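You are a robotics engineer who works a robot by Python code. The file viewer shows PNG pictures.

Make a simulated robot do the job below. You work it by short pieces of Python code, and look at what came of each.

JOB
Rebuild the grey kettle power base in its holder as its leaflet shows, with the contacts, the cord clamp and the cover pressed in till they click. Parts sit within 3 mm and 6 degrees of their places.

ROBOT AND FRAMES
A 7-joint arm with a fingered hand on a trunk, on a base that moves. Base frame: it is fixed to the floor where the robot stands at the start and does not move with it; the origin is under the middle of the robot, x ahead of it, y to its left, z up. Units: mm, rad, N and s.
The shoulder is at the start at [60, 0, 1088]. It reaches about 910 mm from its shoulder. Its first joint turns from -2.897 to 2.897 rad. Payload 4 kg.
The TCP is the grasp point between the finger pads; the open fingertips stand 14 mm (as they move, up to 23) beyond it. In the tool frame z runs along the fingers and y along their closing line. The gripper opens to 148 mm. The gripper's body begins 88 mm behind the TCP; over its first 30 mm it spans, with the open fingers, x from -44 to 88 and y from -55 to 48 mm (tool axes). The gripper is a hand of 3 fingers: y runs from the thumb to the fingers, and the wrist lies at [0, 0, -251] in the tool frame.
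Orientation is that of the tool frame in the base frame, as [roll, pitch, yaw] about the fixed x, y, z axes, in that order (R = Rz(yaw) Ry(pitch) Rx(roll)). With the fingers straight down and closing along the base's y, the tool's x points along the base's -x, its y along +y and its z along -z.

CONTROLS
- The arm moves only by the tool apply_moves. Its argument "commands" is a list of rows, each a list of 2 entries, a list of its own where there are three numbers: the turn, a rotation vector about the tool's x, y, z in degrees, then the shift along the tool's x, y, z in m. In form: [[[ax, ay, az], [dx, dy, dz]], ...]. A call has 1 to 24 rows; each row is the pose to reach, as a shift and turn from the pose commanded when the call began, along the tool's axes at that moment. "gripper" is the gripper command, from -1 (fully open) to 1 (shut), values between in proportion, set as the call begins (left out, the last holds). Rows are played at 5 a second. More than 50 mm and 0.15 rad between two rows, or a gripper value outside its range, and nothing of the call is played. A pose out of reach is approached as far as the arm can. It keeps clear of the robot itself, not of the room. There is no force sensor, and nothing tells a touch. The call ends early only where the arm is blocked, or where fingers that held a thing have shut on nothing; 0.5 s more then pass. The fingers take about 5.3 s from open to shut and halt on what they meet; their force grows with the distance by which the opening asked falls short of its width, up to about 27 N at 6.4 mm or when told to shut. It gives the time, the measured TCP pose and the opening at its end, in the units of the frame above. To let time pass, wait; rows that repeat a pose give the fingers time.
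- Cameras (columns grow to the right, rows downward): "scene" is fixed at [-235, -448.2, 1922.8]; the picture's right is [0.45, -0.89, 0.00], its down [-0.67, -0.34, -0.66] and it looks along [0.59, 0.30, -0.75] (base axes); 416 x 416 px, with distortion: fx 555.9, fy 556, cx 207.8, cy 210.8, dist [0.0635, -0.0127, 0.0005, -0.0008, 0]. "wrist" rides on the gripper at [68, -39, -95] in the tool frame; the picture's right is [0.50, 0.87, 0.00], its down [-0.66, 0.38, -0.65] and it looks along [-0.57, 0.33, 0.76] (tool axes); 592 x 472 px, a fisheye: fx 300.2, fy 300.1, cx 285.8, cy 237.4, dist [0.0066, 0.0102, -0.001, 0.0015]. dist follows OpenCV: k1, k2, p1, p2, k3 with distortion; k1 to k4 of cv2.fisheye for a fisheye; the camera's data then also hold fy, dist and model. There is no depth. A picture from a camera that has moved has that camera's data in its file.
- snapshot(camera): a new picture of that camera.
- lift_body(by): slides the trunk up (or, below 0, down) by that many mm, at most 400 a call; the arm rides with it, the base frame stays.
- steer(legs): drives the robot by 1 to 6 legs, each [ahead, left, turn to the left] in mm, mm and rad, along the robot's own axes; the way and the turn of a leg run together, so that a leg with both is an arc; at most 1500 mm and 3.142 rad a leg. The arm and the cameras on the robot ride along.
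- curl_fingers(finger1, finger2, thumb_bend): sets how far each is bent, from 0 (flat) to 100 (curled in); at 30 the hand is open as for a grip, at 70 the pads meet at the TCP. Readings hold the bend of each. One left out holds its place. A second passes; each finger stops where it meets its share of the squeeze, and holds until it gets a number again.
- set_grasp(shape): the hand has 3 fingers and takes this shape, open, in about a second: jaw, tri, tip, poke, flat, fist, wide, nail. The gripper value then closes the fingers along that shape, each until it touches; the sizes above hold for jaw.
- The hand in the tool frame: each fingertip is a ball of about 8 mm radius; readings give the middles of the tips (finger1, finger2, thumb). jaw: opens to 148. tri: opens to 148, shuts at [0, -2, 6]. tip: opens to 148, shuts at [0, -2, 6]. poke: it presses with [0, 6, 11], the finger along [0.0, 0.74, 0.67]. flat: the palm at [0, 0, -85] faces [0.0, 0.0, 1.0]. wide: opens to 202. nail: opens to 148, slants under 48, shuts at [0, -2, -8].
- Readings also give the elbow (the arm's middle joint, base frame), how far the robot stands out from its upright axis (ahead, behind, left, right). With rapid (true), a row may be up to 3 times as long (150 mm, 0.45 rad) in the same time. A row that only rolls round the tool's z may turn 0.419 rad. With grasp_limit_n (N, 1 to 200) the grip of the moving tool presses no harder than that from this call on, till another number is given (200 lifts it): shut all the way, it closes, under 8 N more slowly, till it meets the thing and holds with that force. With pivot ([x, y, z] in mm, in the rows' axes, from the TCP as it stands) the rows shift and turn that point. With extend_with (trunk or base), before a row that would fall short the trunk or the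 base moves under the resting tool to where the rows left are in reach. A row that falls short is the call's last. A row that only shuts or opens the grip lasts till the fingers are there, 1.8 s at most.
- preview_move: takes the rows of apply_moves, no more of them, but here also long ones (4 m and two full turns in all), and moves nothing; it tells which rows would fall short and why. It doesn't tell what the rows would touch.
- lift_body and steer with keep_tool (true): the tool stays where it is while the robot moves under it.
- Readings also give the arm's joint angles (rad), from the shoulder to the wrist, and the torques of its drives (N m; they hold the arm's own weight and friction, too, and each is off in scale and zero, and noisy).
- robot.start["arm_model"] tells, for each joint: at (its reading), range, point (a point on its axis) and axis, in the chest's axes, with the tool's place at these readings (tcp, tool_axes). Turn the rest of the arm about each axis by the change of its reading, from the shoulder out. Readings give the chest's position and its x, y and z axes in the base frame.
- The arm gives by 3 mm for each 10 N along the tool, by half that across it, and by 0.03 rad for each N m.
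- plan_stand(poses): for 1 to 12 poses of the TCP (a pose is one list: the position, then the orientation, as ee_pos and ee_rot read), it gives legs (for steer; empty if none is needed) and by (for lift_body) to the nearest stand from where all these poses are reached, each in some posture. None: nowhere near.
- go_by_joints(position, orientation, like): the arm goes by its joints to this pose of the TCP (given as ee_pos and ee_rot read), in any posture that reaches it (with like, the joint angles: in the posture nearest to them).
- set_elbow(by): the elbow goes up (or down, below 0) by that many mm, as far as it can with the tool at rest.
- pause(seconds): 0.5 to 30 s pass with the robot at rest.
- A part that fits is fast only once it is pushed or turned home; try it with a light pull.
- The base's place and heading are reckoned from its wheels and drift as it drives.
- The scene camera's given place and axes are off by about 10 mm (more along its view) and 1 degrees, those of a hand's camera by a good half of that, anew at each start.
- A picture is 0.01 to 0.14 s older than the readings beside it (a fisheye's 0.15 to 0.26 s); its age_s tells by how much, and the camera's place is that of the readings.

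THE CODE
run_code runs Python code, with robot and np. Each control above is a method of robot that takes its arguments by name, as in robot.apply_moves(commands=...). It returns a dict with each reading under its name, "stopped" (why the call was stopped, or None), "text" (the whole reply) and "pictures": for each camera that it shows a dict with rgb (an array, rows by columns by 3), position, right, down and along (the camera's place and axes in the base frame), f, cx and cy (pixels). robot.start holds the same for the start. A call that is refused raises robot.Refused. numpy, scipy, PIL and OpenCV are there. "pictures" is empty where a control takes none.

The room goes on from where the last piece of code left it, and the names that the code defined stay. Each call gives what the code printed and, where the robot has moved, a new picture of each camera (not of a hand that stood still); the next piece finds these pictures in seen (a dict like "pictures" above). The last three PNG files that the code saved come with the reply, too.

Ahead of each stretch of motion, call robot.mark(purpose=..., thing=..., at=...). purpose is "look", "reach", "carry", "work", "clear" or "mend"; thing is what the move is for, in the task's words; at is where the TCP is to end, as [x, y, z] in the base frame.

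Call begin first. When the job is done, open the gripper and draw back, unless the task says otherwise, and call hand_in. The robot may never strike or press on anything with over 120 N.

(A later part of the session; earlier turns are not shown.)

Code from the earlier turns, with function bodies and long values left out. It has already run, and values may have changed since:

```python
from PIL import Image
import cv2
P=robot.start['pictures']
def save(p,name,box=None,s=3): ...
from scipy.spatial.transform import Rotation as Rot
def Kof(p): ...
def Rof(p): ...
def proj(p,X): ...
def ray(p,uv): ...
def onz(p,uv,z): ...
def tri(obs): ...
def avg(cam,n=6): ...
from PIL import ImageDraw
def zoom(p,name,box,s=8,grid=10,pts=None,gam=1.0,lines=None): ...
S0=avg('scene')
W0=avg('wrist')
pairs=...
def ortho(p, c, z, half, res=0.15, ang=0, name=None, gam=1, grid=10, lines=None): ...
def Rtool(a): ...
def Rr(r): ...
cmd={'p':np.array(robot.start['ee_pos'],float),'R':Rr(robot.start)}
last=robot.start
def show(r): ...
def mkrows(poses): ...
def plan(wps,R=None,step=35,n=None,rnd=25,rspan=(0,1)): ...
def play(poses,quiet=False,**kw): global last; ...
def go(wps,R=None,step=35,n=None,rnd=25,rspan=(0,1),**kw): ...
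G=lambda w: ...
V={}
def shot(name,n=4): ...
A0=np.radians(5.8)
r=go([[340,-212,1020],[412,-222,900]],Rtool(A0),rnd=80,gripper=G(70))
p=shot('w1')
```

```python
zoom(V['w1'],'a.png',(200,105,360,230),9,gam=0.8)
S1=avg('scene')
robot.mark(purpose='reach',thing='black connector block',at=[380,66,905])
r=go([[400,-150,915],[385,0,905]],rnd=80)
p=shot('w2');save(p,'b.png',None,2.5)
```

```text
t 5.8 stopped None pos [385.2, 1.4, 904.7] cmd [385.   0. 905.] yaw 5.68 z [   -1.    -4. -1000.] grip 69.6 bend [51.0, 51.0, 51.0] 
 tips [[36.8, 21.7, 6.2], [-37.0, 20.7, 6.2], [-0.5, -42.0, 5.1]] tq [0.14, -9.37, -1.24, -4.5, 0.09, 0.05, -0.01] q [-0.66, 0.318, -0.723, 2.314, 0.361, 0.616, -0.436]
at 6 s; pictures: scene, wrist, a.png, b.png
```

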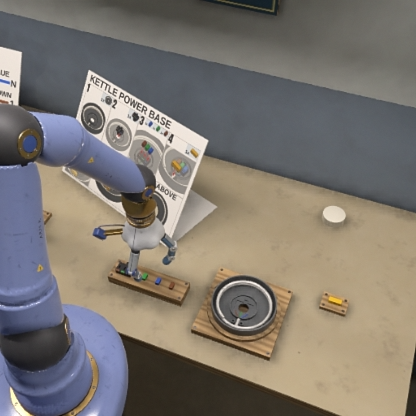

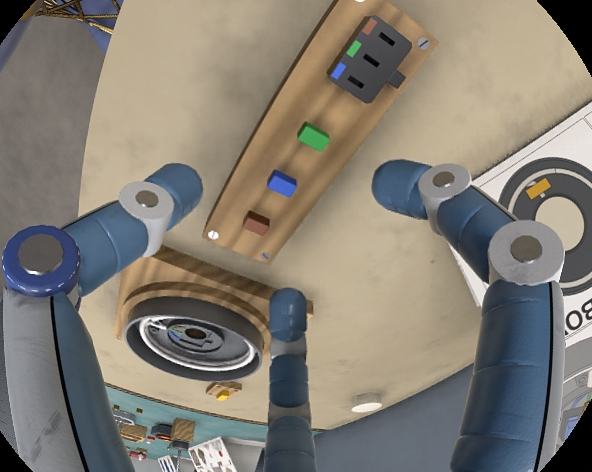

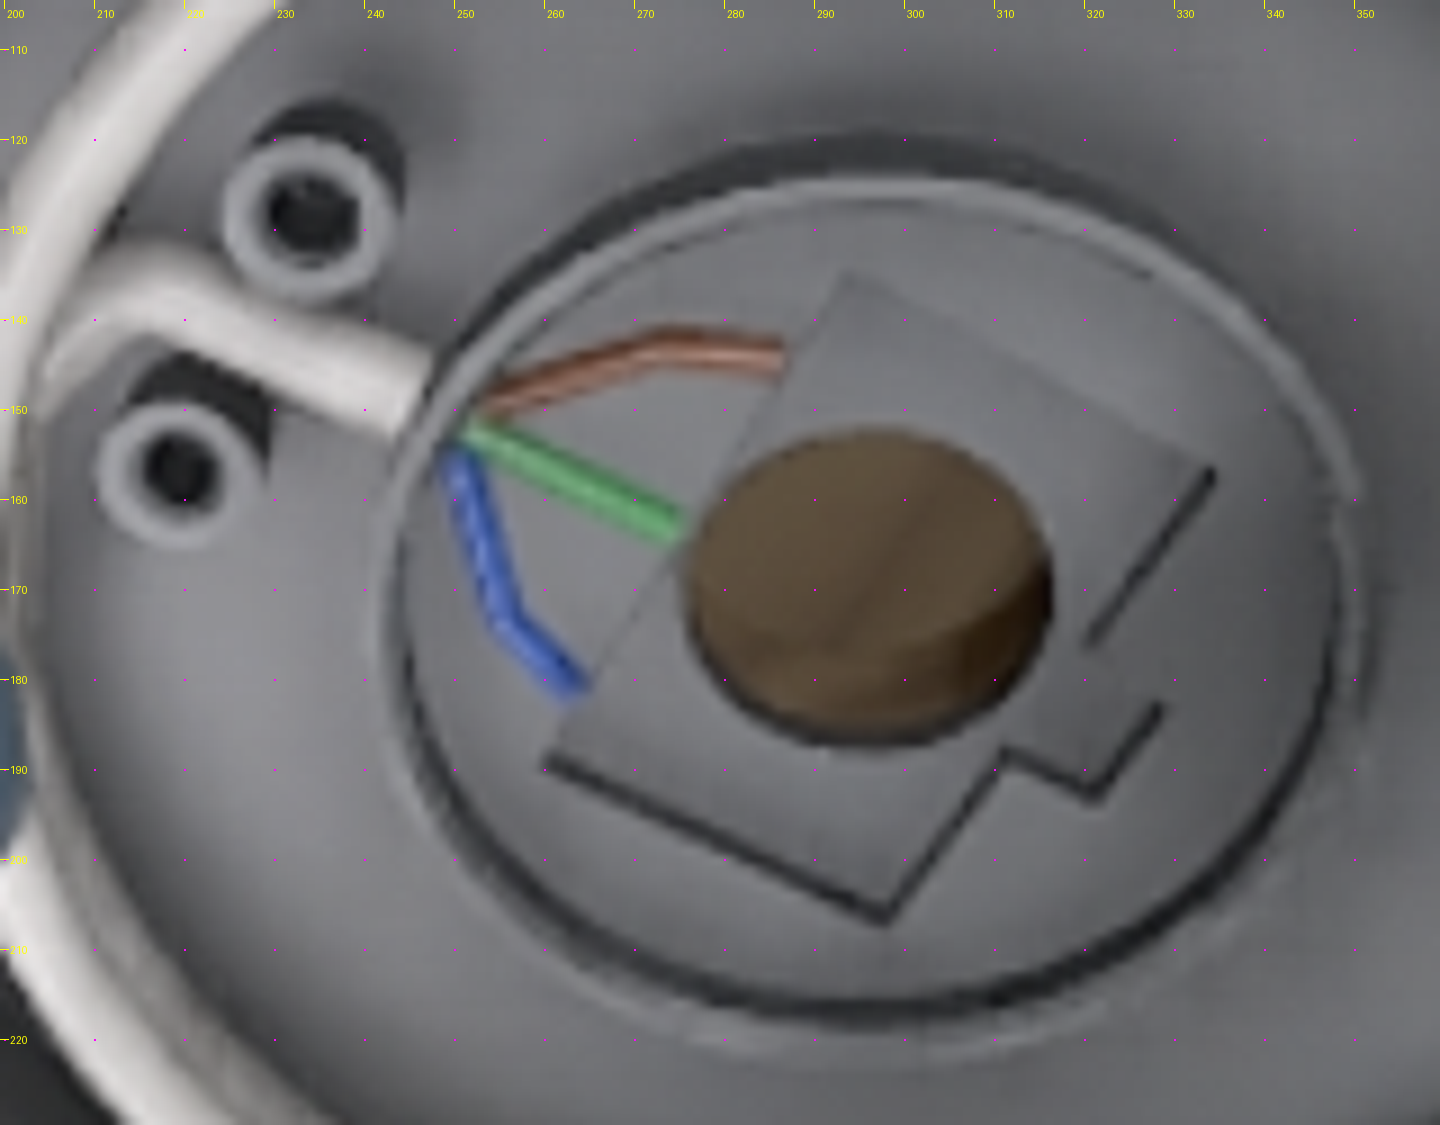

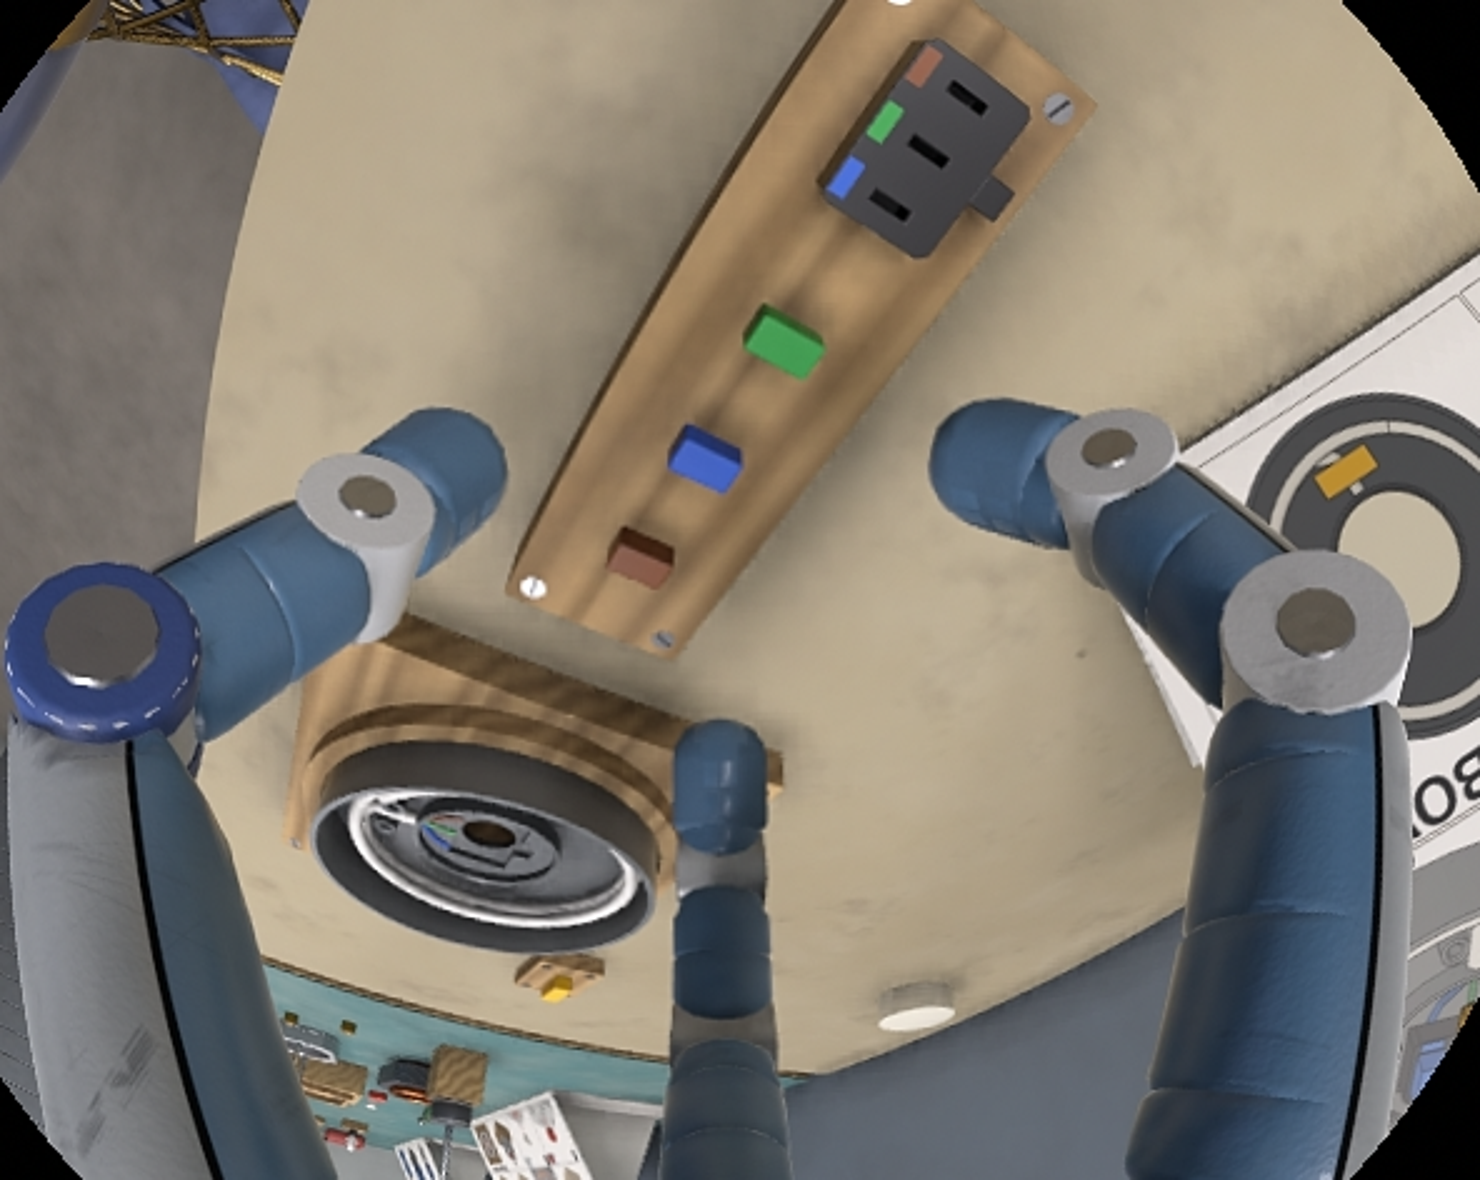

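```python
S2=avg('scene')
zoom(V['w2'],'a.png',(315,0,445,115),11,gam=0.8)
zoom(V['w2'],'b.png',(195,110,340,275),8,gam=0.8)
zoom(V['w2'],'c.png',(108,290,278,410),9,gam=0.8)
```

```text
at 6 s; pictures: a.png, b.png, c.png
```

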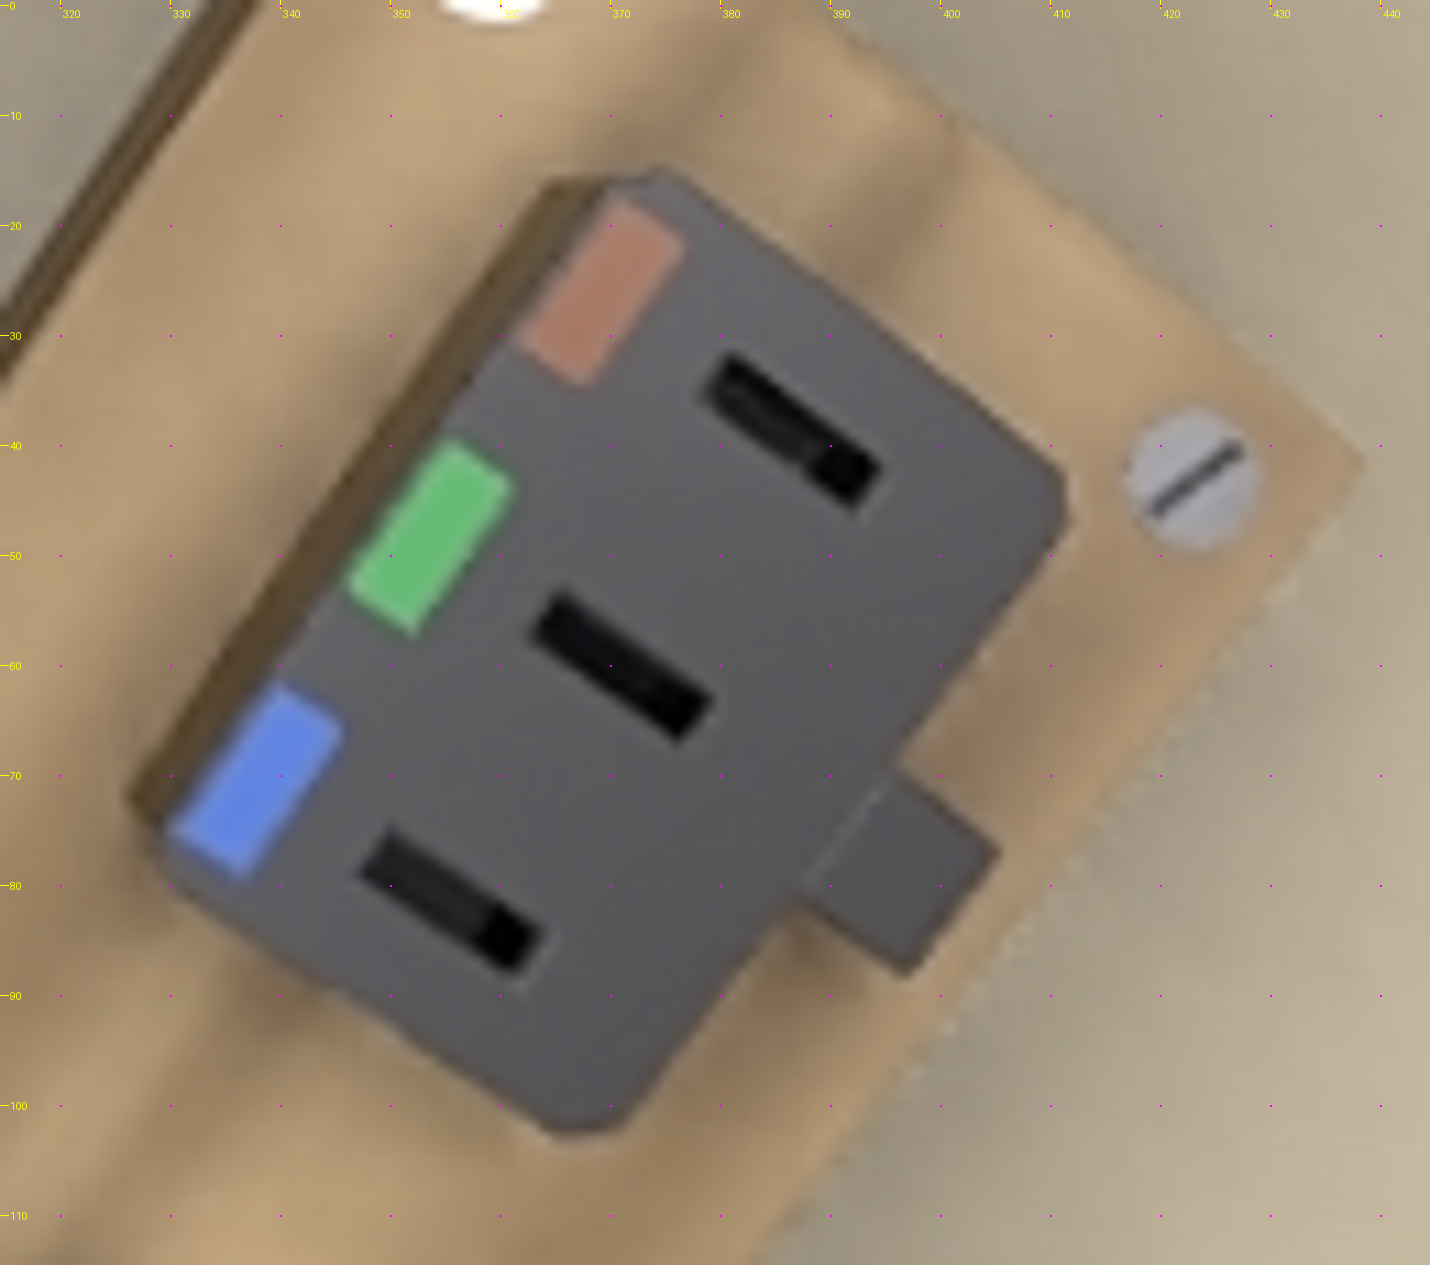

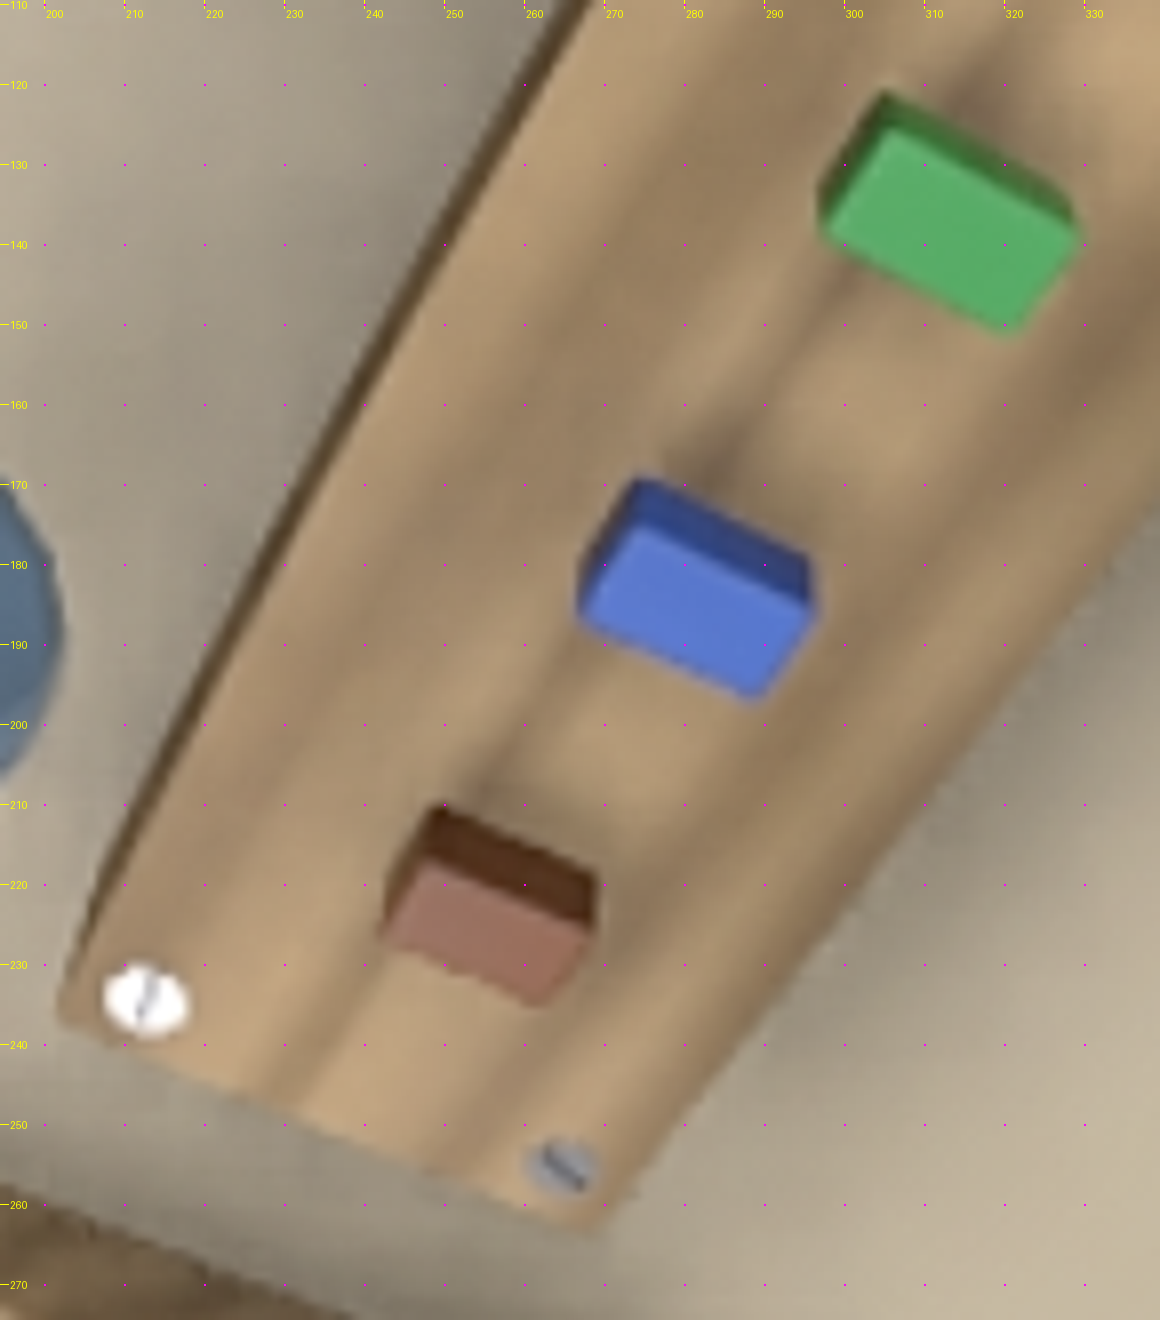

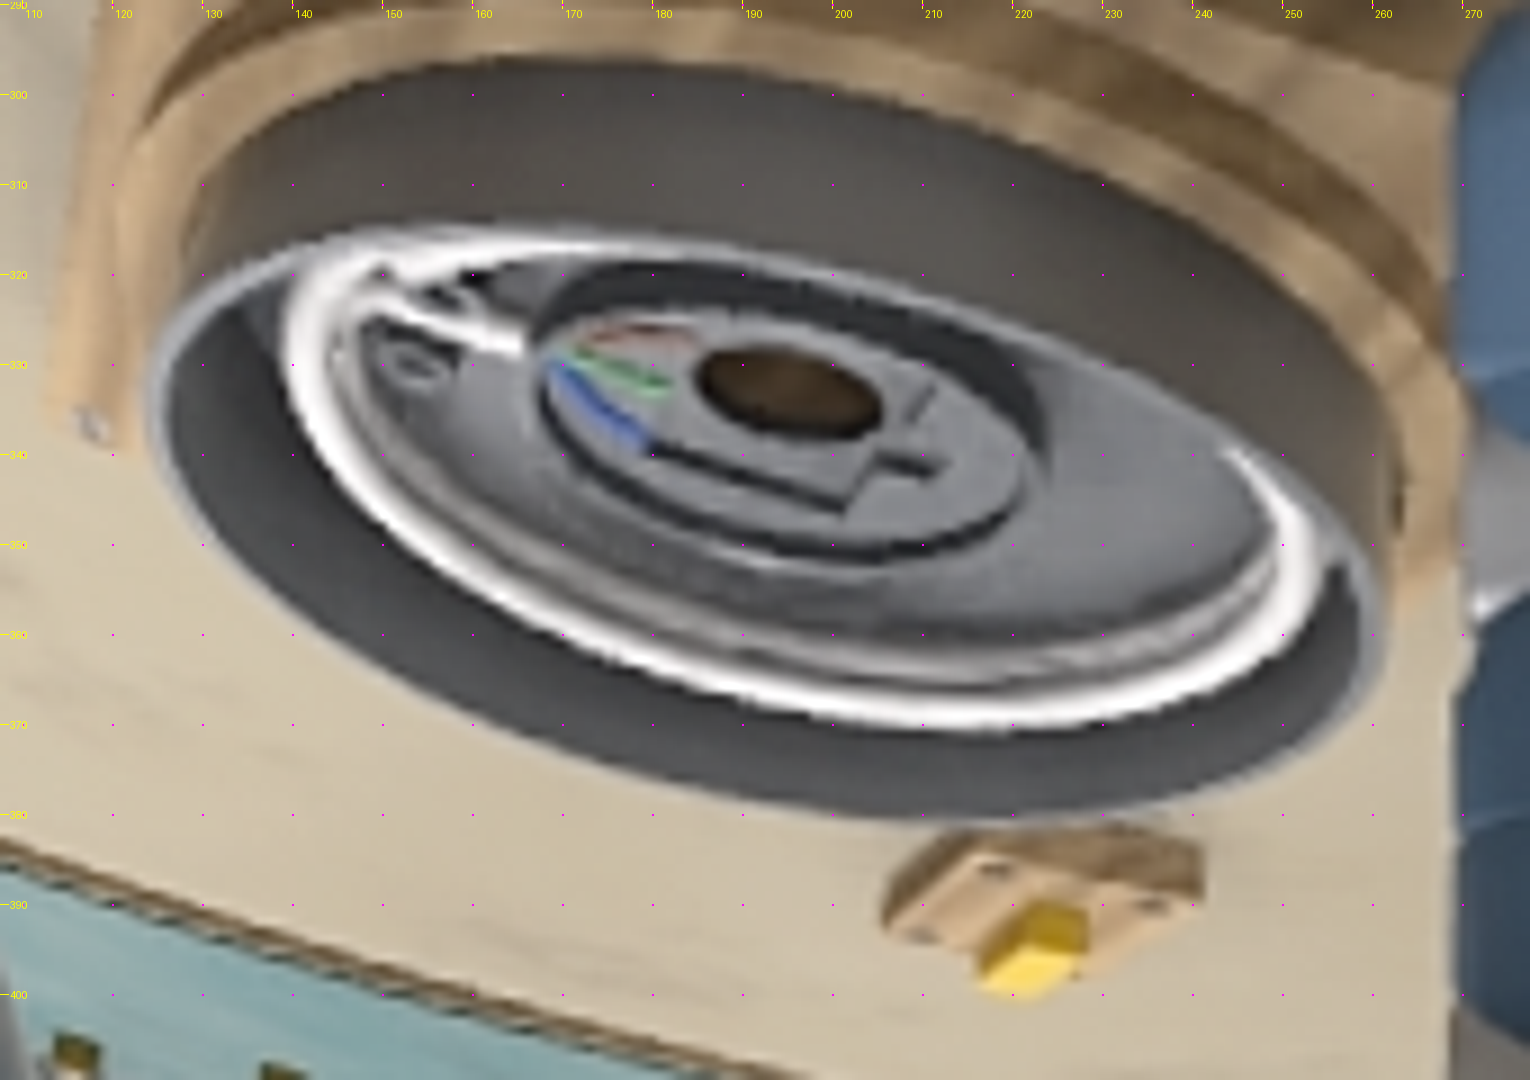

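```python
OBS={
'slotM':{'w0':(393.4,263.0),'w2':(370.9,60.1)},
'slotR':{'w0':(386.7,260.6),'w2':(355.6,81.6)},
'slotL':{'w0':(399.9,265.2),'w2':(386.4,38.7)},
'mkB':{'w0':(390.8,256.2),'w2':(337.9,70.4)},
'rnr':{'w0':(314.4,216.2),'w2':(212.7,234.6)},
'rfr':{'w0':(300.6,238.1),'w2':(264.7,255.4)},
'rfl':{'w2':(423.1,43.1)},
'rnl':{'w0':(411.2,253.0)},
'green':{'w0':(366.7,251.9),'w2':(313.3,138.4)},
'blue':{'w0':(347.0,245.1),'w2':(281.7,186.0)},
'brown':{'w0':(325.6,237.3),'w2':(255.2,226.2)},
'bossL':{'w0':(218.5,174.8),'w1':(233.7,128.8)},
'bossR':{'w0':(203.8,170.1),'w1':(219.2,157.3),'w2':(153.1,330.3)},
'pkFR':{'w1':(297.9,207.3),'w2':(201.4,346.8),'w0':(186.0,201.3)},
'hnr':{'w0':(156.3,117.5),'w2':(117.7,336.7)},
'hfr':{'w0':(137.8,222.3),'w1':(329.5,291.2)},
'hfl':{'w0':(243.2,256.5),'w1':(478.5,133.2)},
}
for k,o in OBS.items():
    if len(o)>1: print(k,tri([(V[v],uv) for v,uv in o.items()]))
for v in V:
    p=V[v]; print(v,p['tR'].T@(p['position']-p['tp']),(p['tR'].T@Rof(p)).T.ravel()*100,p['tp'])
p=V['w2']
def ballcirc(p,c,r=8):
    d=c-p['position'];L=np.linalg.norm(d);d/=L;a=np.cross(d,[0,0,1]);a/=np.linalg.norm(a);b=np.cross(d,a)
    t=np.linspace(0,2*np.pi,60)[:,None];rr=r/np.sqrt(1-(r/L)**2)
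    return proj(p,c+rr*(np.cos(t)*a+np.sin(t)*b))
zoom(p,'a.png',(130,140,450,360),5,grid=20,lines=[ballcirc(p,p['tp']+p['tR']@t) for t in p['tips']])
zoom(V['w1'],'b.png',(310,110,500,310),7)
zoom(V['w0'],'c.png',(105,100,310,180),7)
```

```text
slotM (array([385.7 ,  75.9 , 838.85]), [array([ 0.5, -0.4]), array([1.1, 1.8])])
slotR (array([387.11,  61.53, 839.05]), [array([ 0.5, -0.4]), array([1.1, 1.7])])
slotL (array([384.31,  90.38, 838.4 ]), [array([ 0.5, -0.4]), array([1. , 1.8])])
mkB (array([375.9 ,  60.19, 839.72]), [array([ 0.6, -0.5]), array([1.2, 2. ])])
rnr (array([377.92, -83.13, 831.74]), [array([ 0.4, -0.4]), array([0.6, 0.8])])
rfr (array([421.57, -78.51, 831.35]), [array([ 0.2, -0.4]), array([0.5, 0.7])])
green (array([390.15,  20.97, 837.39]), [array([ 0.4, -0.4]), array([0.8, 1.1])])
blue (array([393.68, -15.46, 838.55]), [array([ 0.3, -0.4]), array([0.6, 0.9])])
brown (array([397.06, -52.1 , 839.02]), [array([ 0.2, -0.3]), array([0.5, 0.6])])
bossL (array([ 378.32, -222.06,  837.64]), [array([ 1.9, -0.7]), array([0.4, 4.4])])
bossR (array([ 379.24, -240.97,  840.91]), [array([ 1.9, -0.4]), array([-1.3,  4.6]), array([ 0.6, -0.4])])
pkFR (array([ 439.73, -246.45,  834.89]), [array([-0.7,  4.3]), array([ 0.1, -0.9]), array([ 1.4, -0.2])])
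hnr (array([ 346.46, -323.41,  830.09]), [array([ 0.4, -0.5]), array([0.3, 0.4])])
hfr (array([ 524.  , -307.32,  823.27]), [array([ 0.4, -0.8]), array([0.8, 1.2])])
hfl (array([ 515.3 , -127.39,  811.1 ]), [array([ 1.5, -0.7]), array([0.2, 3.9])])
w0 [ 68.07 -38.1  -94.01] [ 50.02  86.59   0.15 -65.44  37.91 -65.43 -56.71  32.63  75.63] [ 253.3 -201.5 1066.9]
w1 [ 67.61 -40.06 -93.97] [ 50.15  86.51  -0.05 -65.35  37.85 -65.55 -56.69  32.9   75.52] [ 413.2 -220.8  898.8]
w2 [ 68.11 -40.06 -94.81] [ 49.92  86.65  -0.1  -65.59  37.72 -65.39 -56.62  32.71  75.66] [385.2   1.4 904.7]
at 6 s; pictures: a.png, b.png, c.png
```

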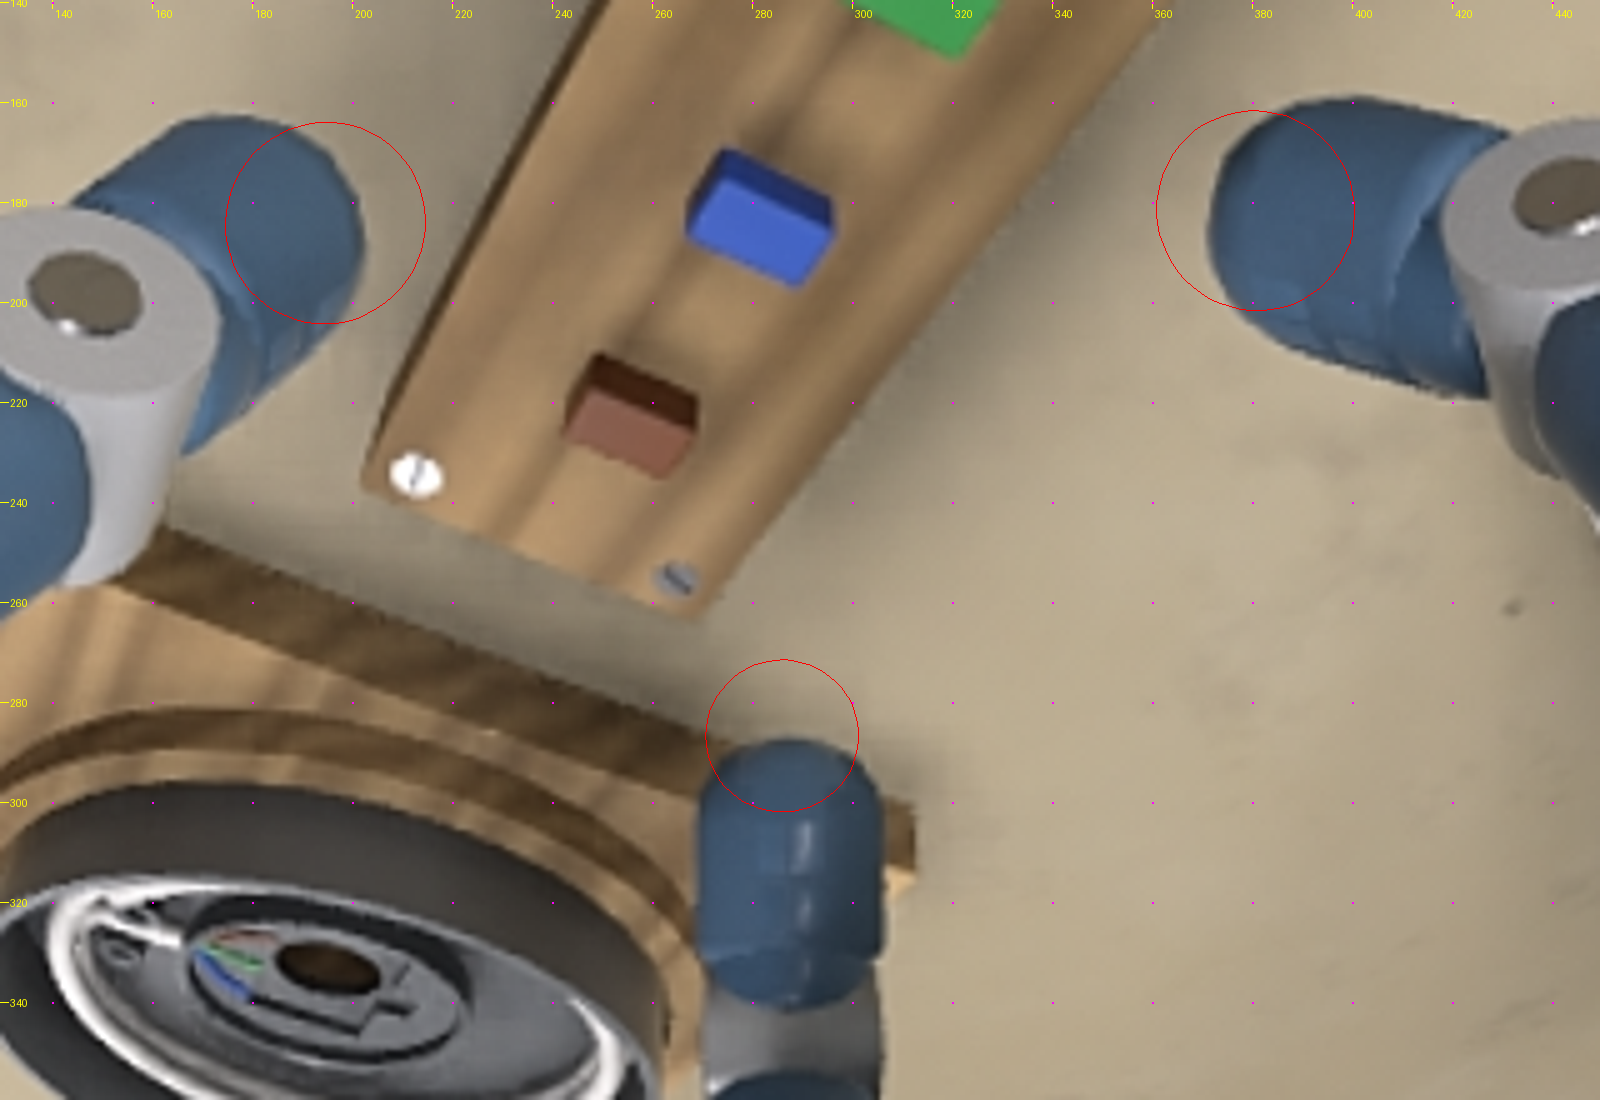

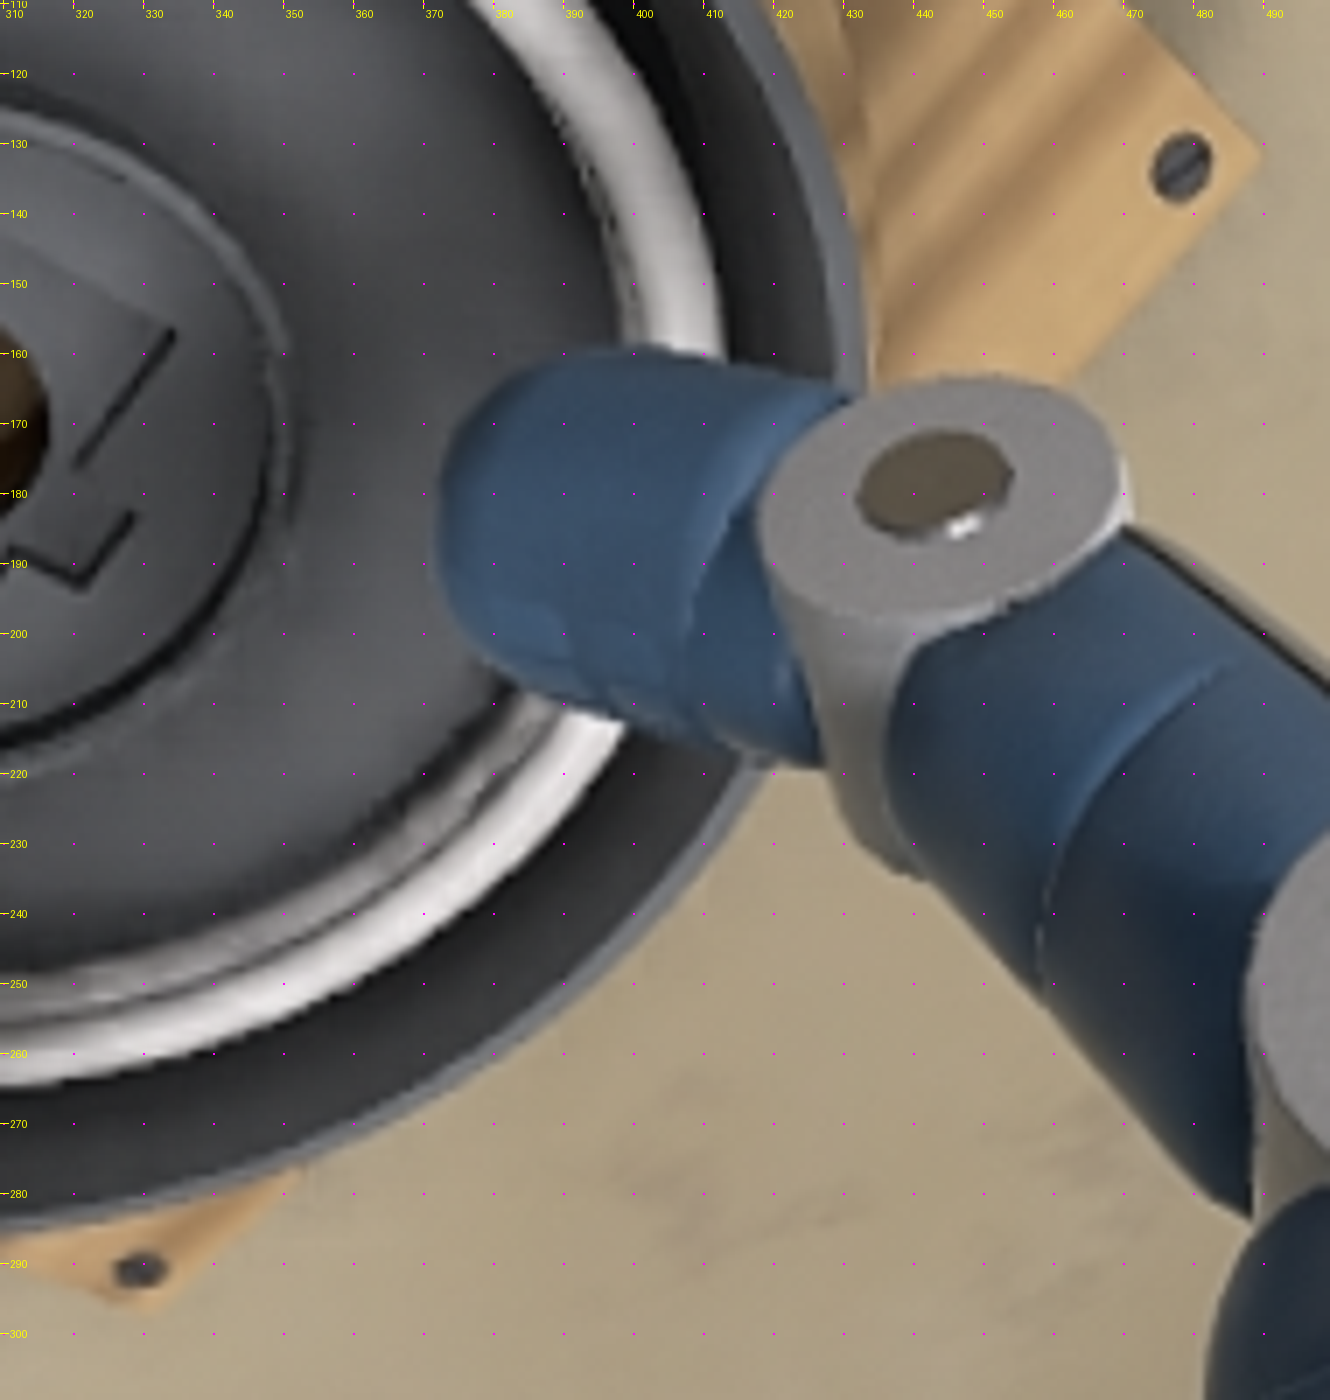

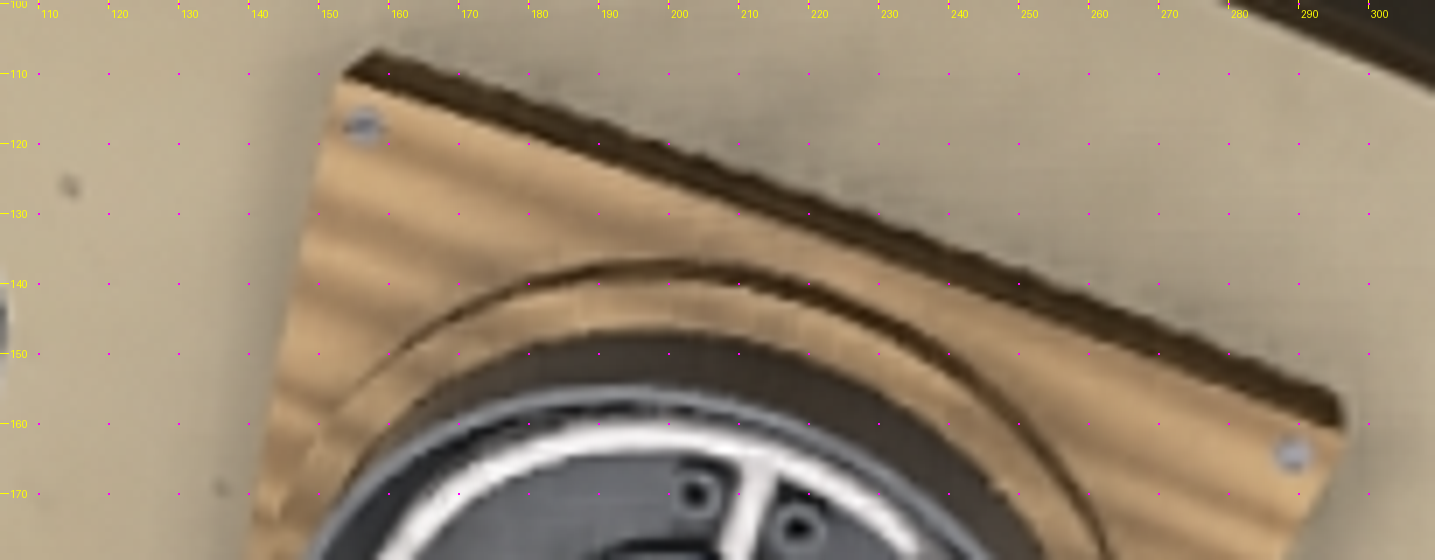

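```python
robot.mark(purpose='reach',thing='black connector block',at=[397,73,870])
r=go([[394,60,900],[397,73,870]],rnd=40,step=25,gripper=G(56))
p=shot('w3');save(p,'a.png',None,2.5)
zoom(p,'b.png',(200,120,360,260),9,gam=0.8)
```

```text
t 7.2 stopped None pos [398.0, 73.4, 868.8] cmd [397.  73. 870.] yaw 5.68 z [   -1.    -2. -1000.] grip 56.3 bend [55.0, 55.0, 55.0] 
 tips [[30.9, 18.5, 5.3], [-31.0, 18.1, 5.9], [0.1, -35.6, 5.8]] tq [0.11, -11.32, -1.46, -3.61, 0.1, -0.13, 0.01] q [-0.731, 0.449, -0.585, 2.262, 0.475, 0.55, -0.321]
at 7 s; pictures: scene, wrist, a.png, b.png
```

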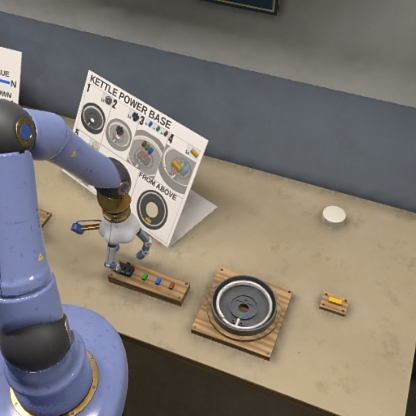

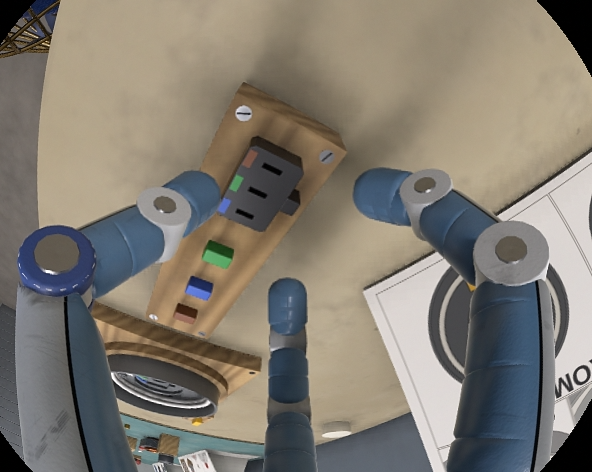

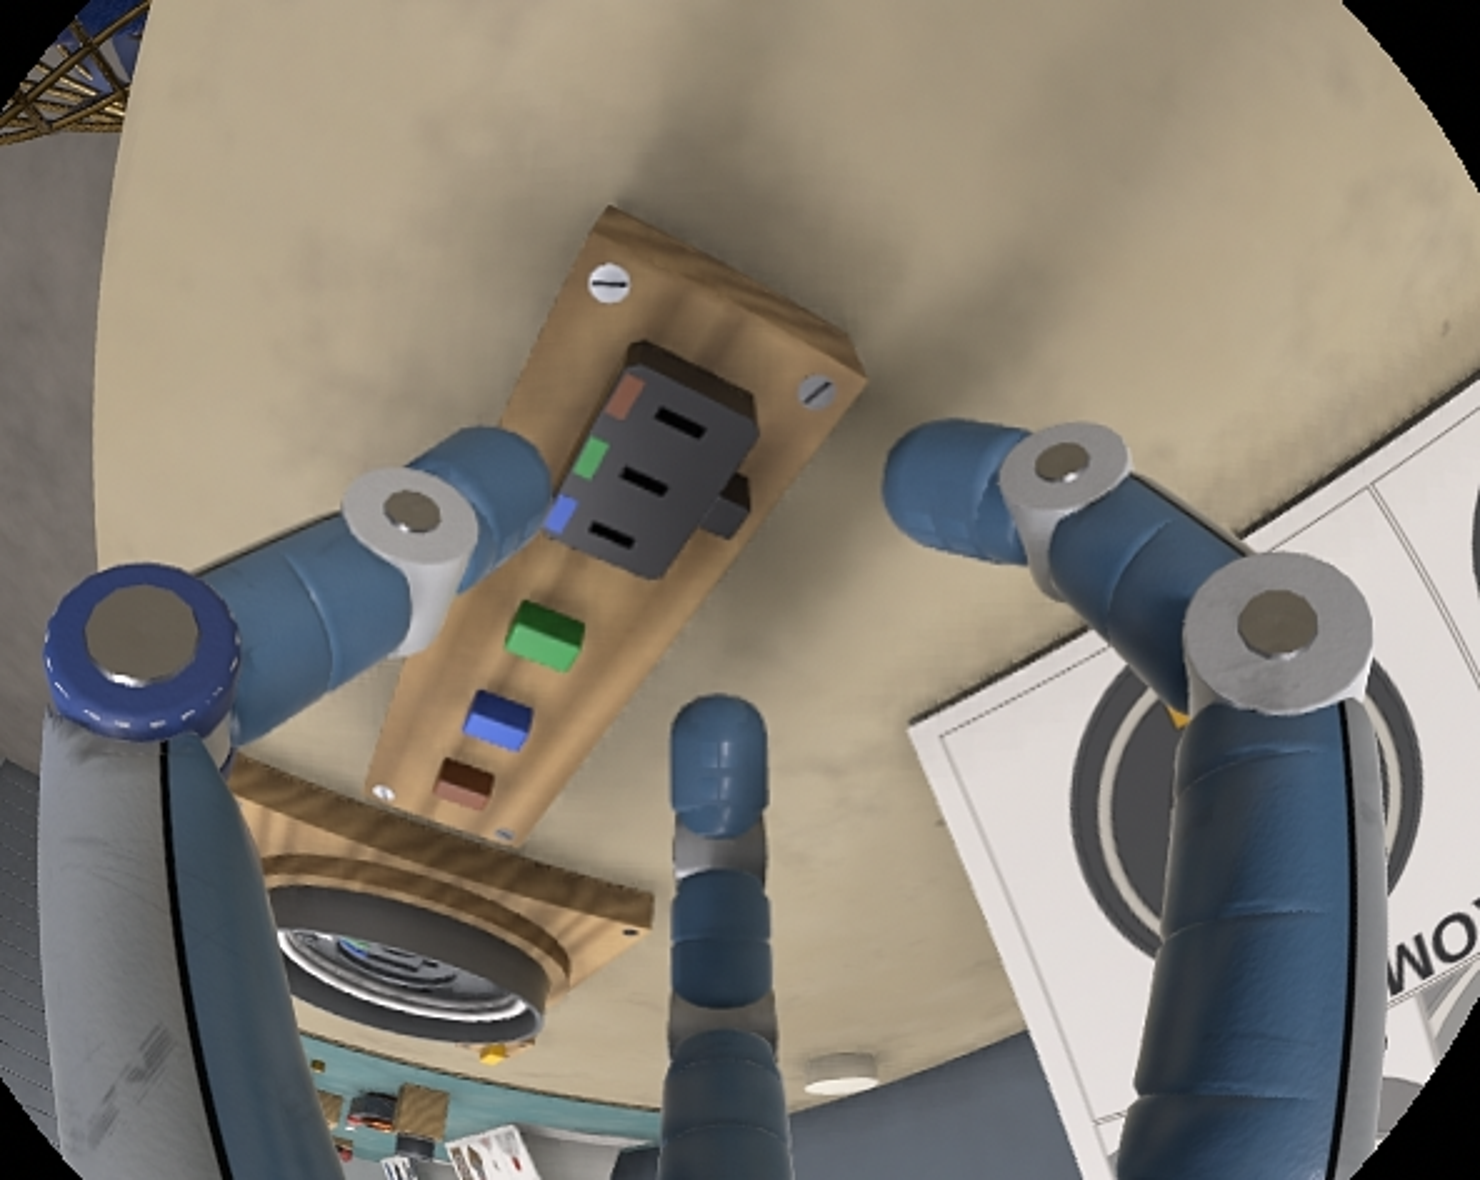

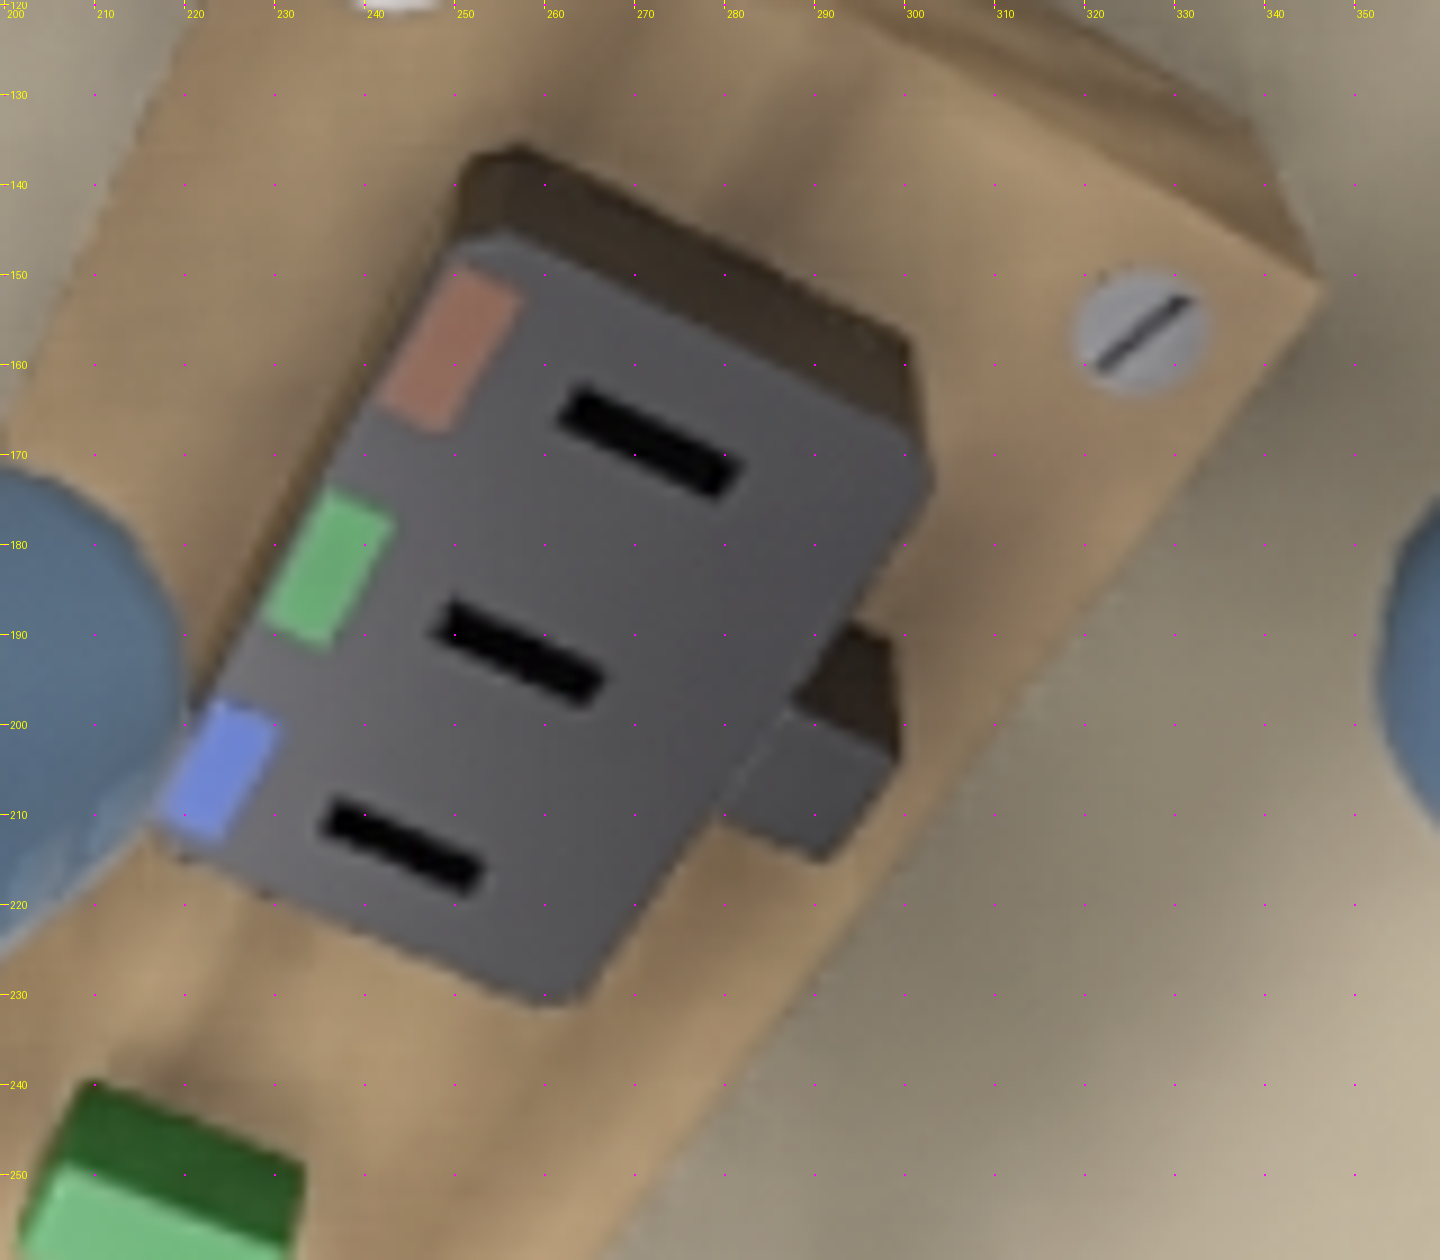

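```python
def multi(items,name,half=12,s=12,cols=5,gam=0.8):
    tiles=[]
    for lab,v,(u,w) in items:
        u=int(round(u));w=int(round(w))
        zoom(V[v],'/tmp/_t.bmp',(u-half,w-half,u+half,w+half),s,grid=5,gam=gam)
        t=Image.open('/tmp/_t.bmp').copy();ImageDraw.Draw(t).text((40,t.height-14),lab+' '+v,fill=(0,255,255));tiles.append(t)
    W=2*half*s;I=Image.new('RGB',(cols*(W+3),-(-len(tiles)//cols)*(W+3)))
    for i,t in enumerate(tiles): I.paste(t,((i%cols)*(W+3),(i//cols)*(W+3)))
    I.save(name)
multi([('rnl','w3',(243,113)),('rnr','w3',(153,317)),('rfr','w3',(201,333)),('hfl','w3',(252,372)),('leafc','w3',(363,291)),('leafc','w0',(323,284)),('leafc','w2',(477,306)),('speck','w2',(432,261)),('speck','w0',(288,294)),('speck2','w1',(167,265)),('speck2','w0',(114,126)),('cover','w0',(113,310)),('cover','w2',(366,406)),('cover','w3',(336,433)),('hfl','w1',(478,133))],'a.png')
zoom(V['w3'],'b.png',(160,230,250,330),12,gam=0.8)
zoom(V['w3'],'c.png',(130,150,460,350),4,gam=0.8,grid=20)
```

```text
at 7 s; pictures: a.png, b.png, c.png
```

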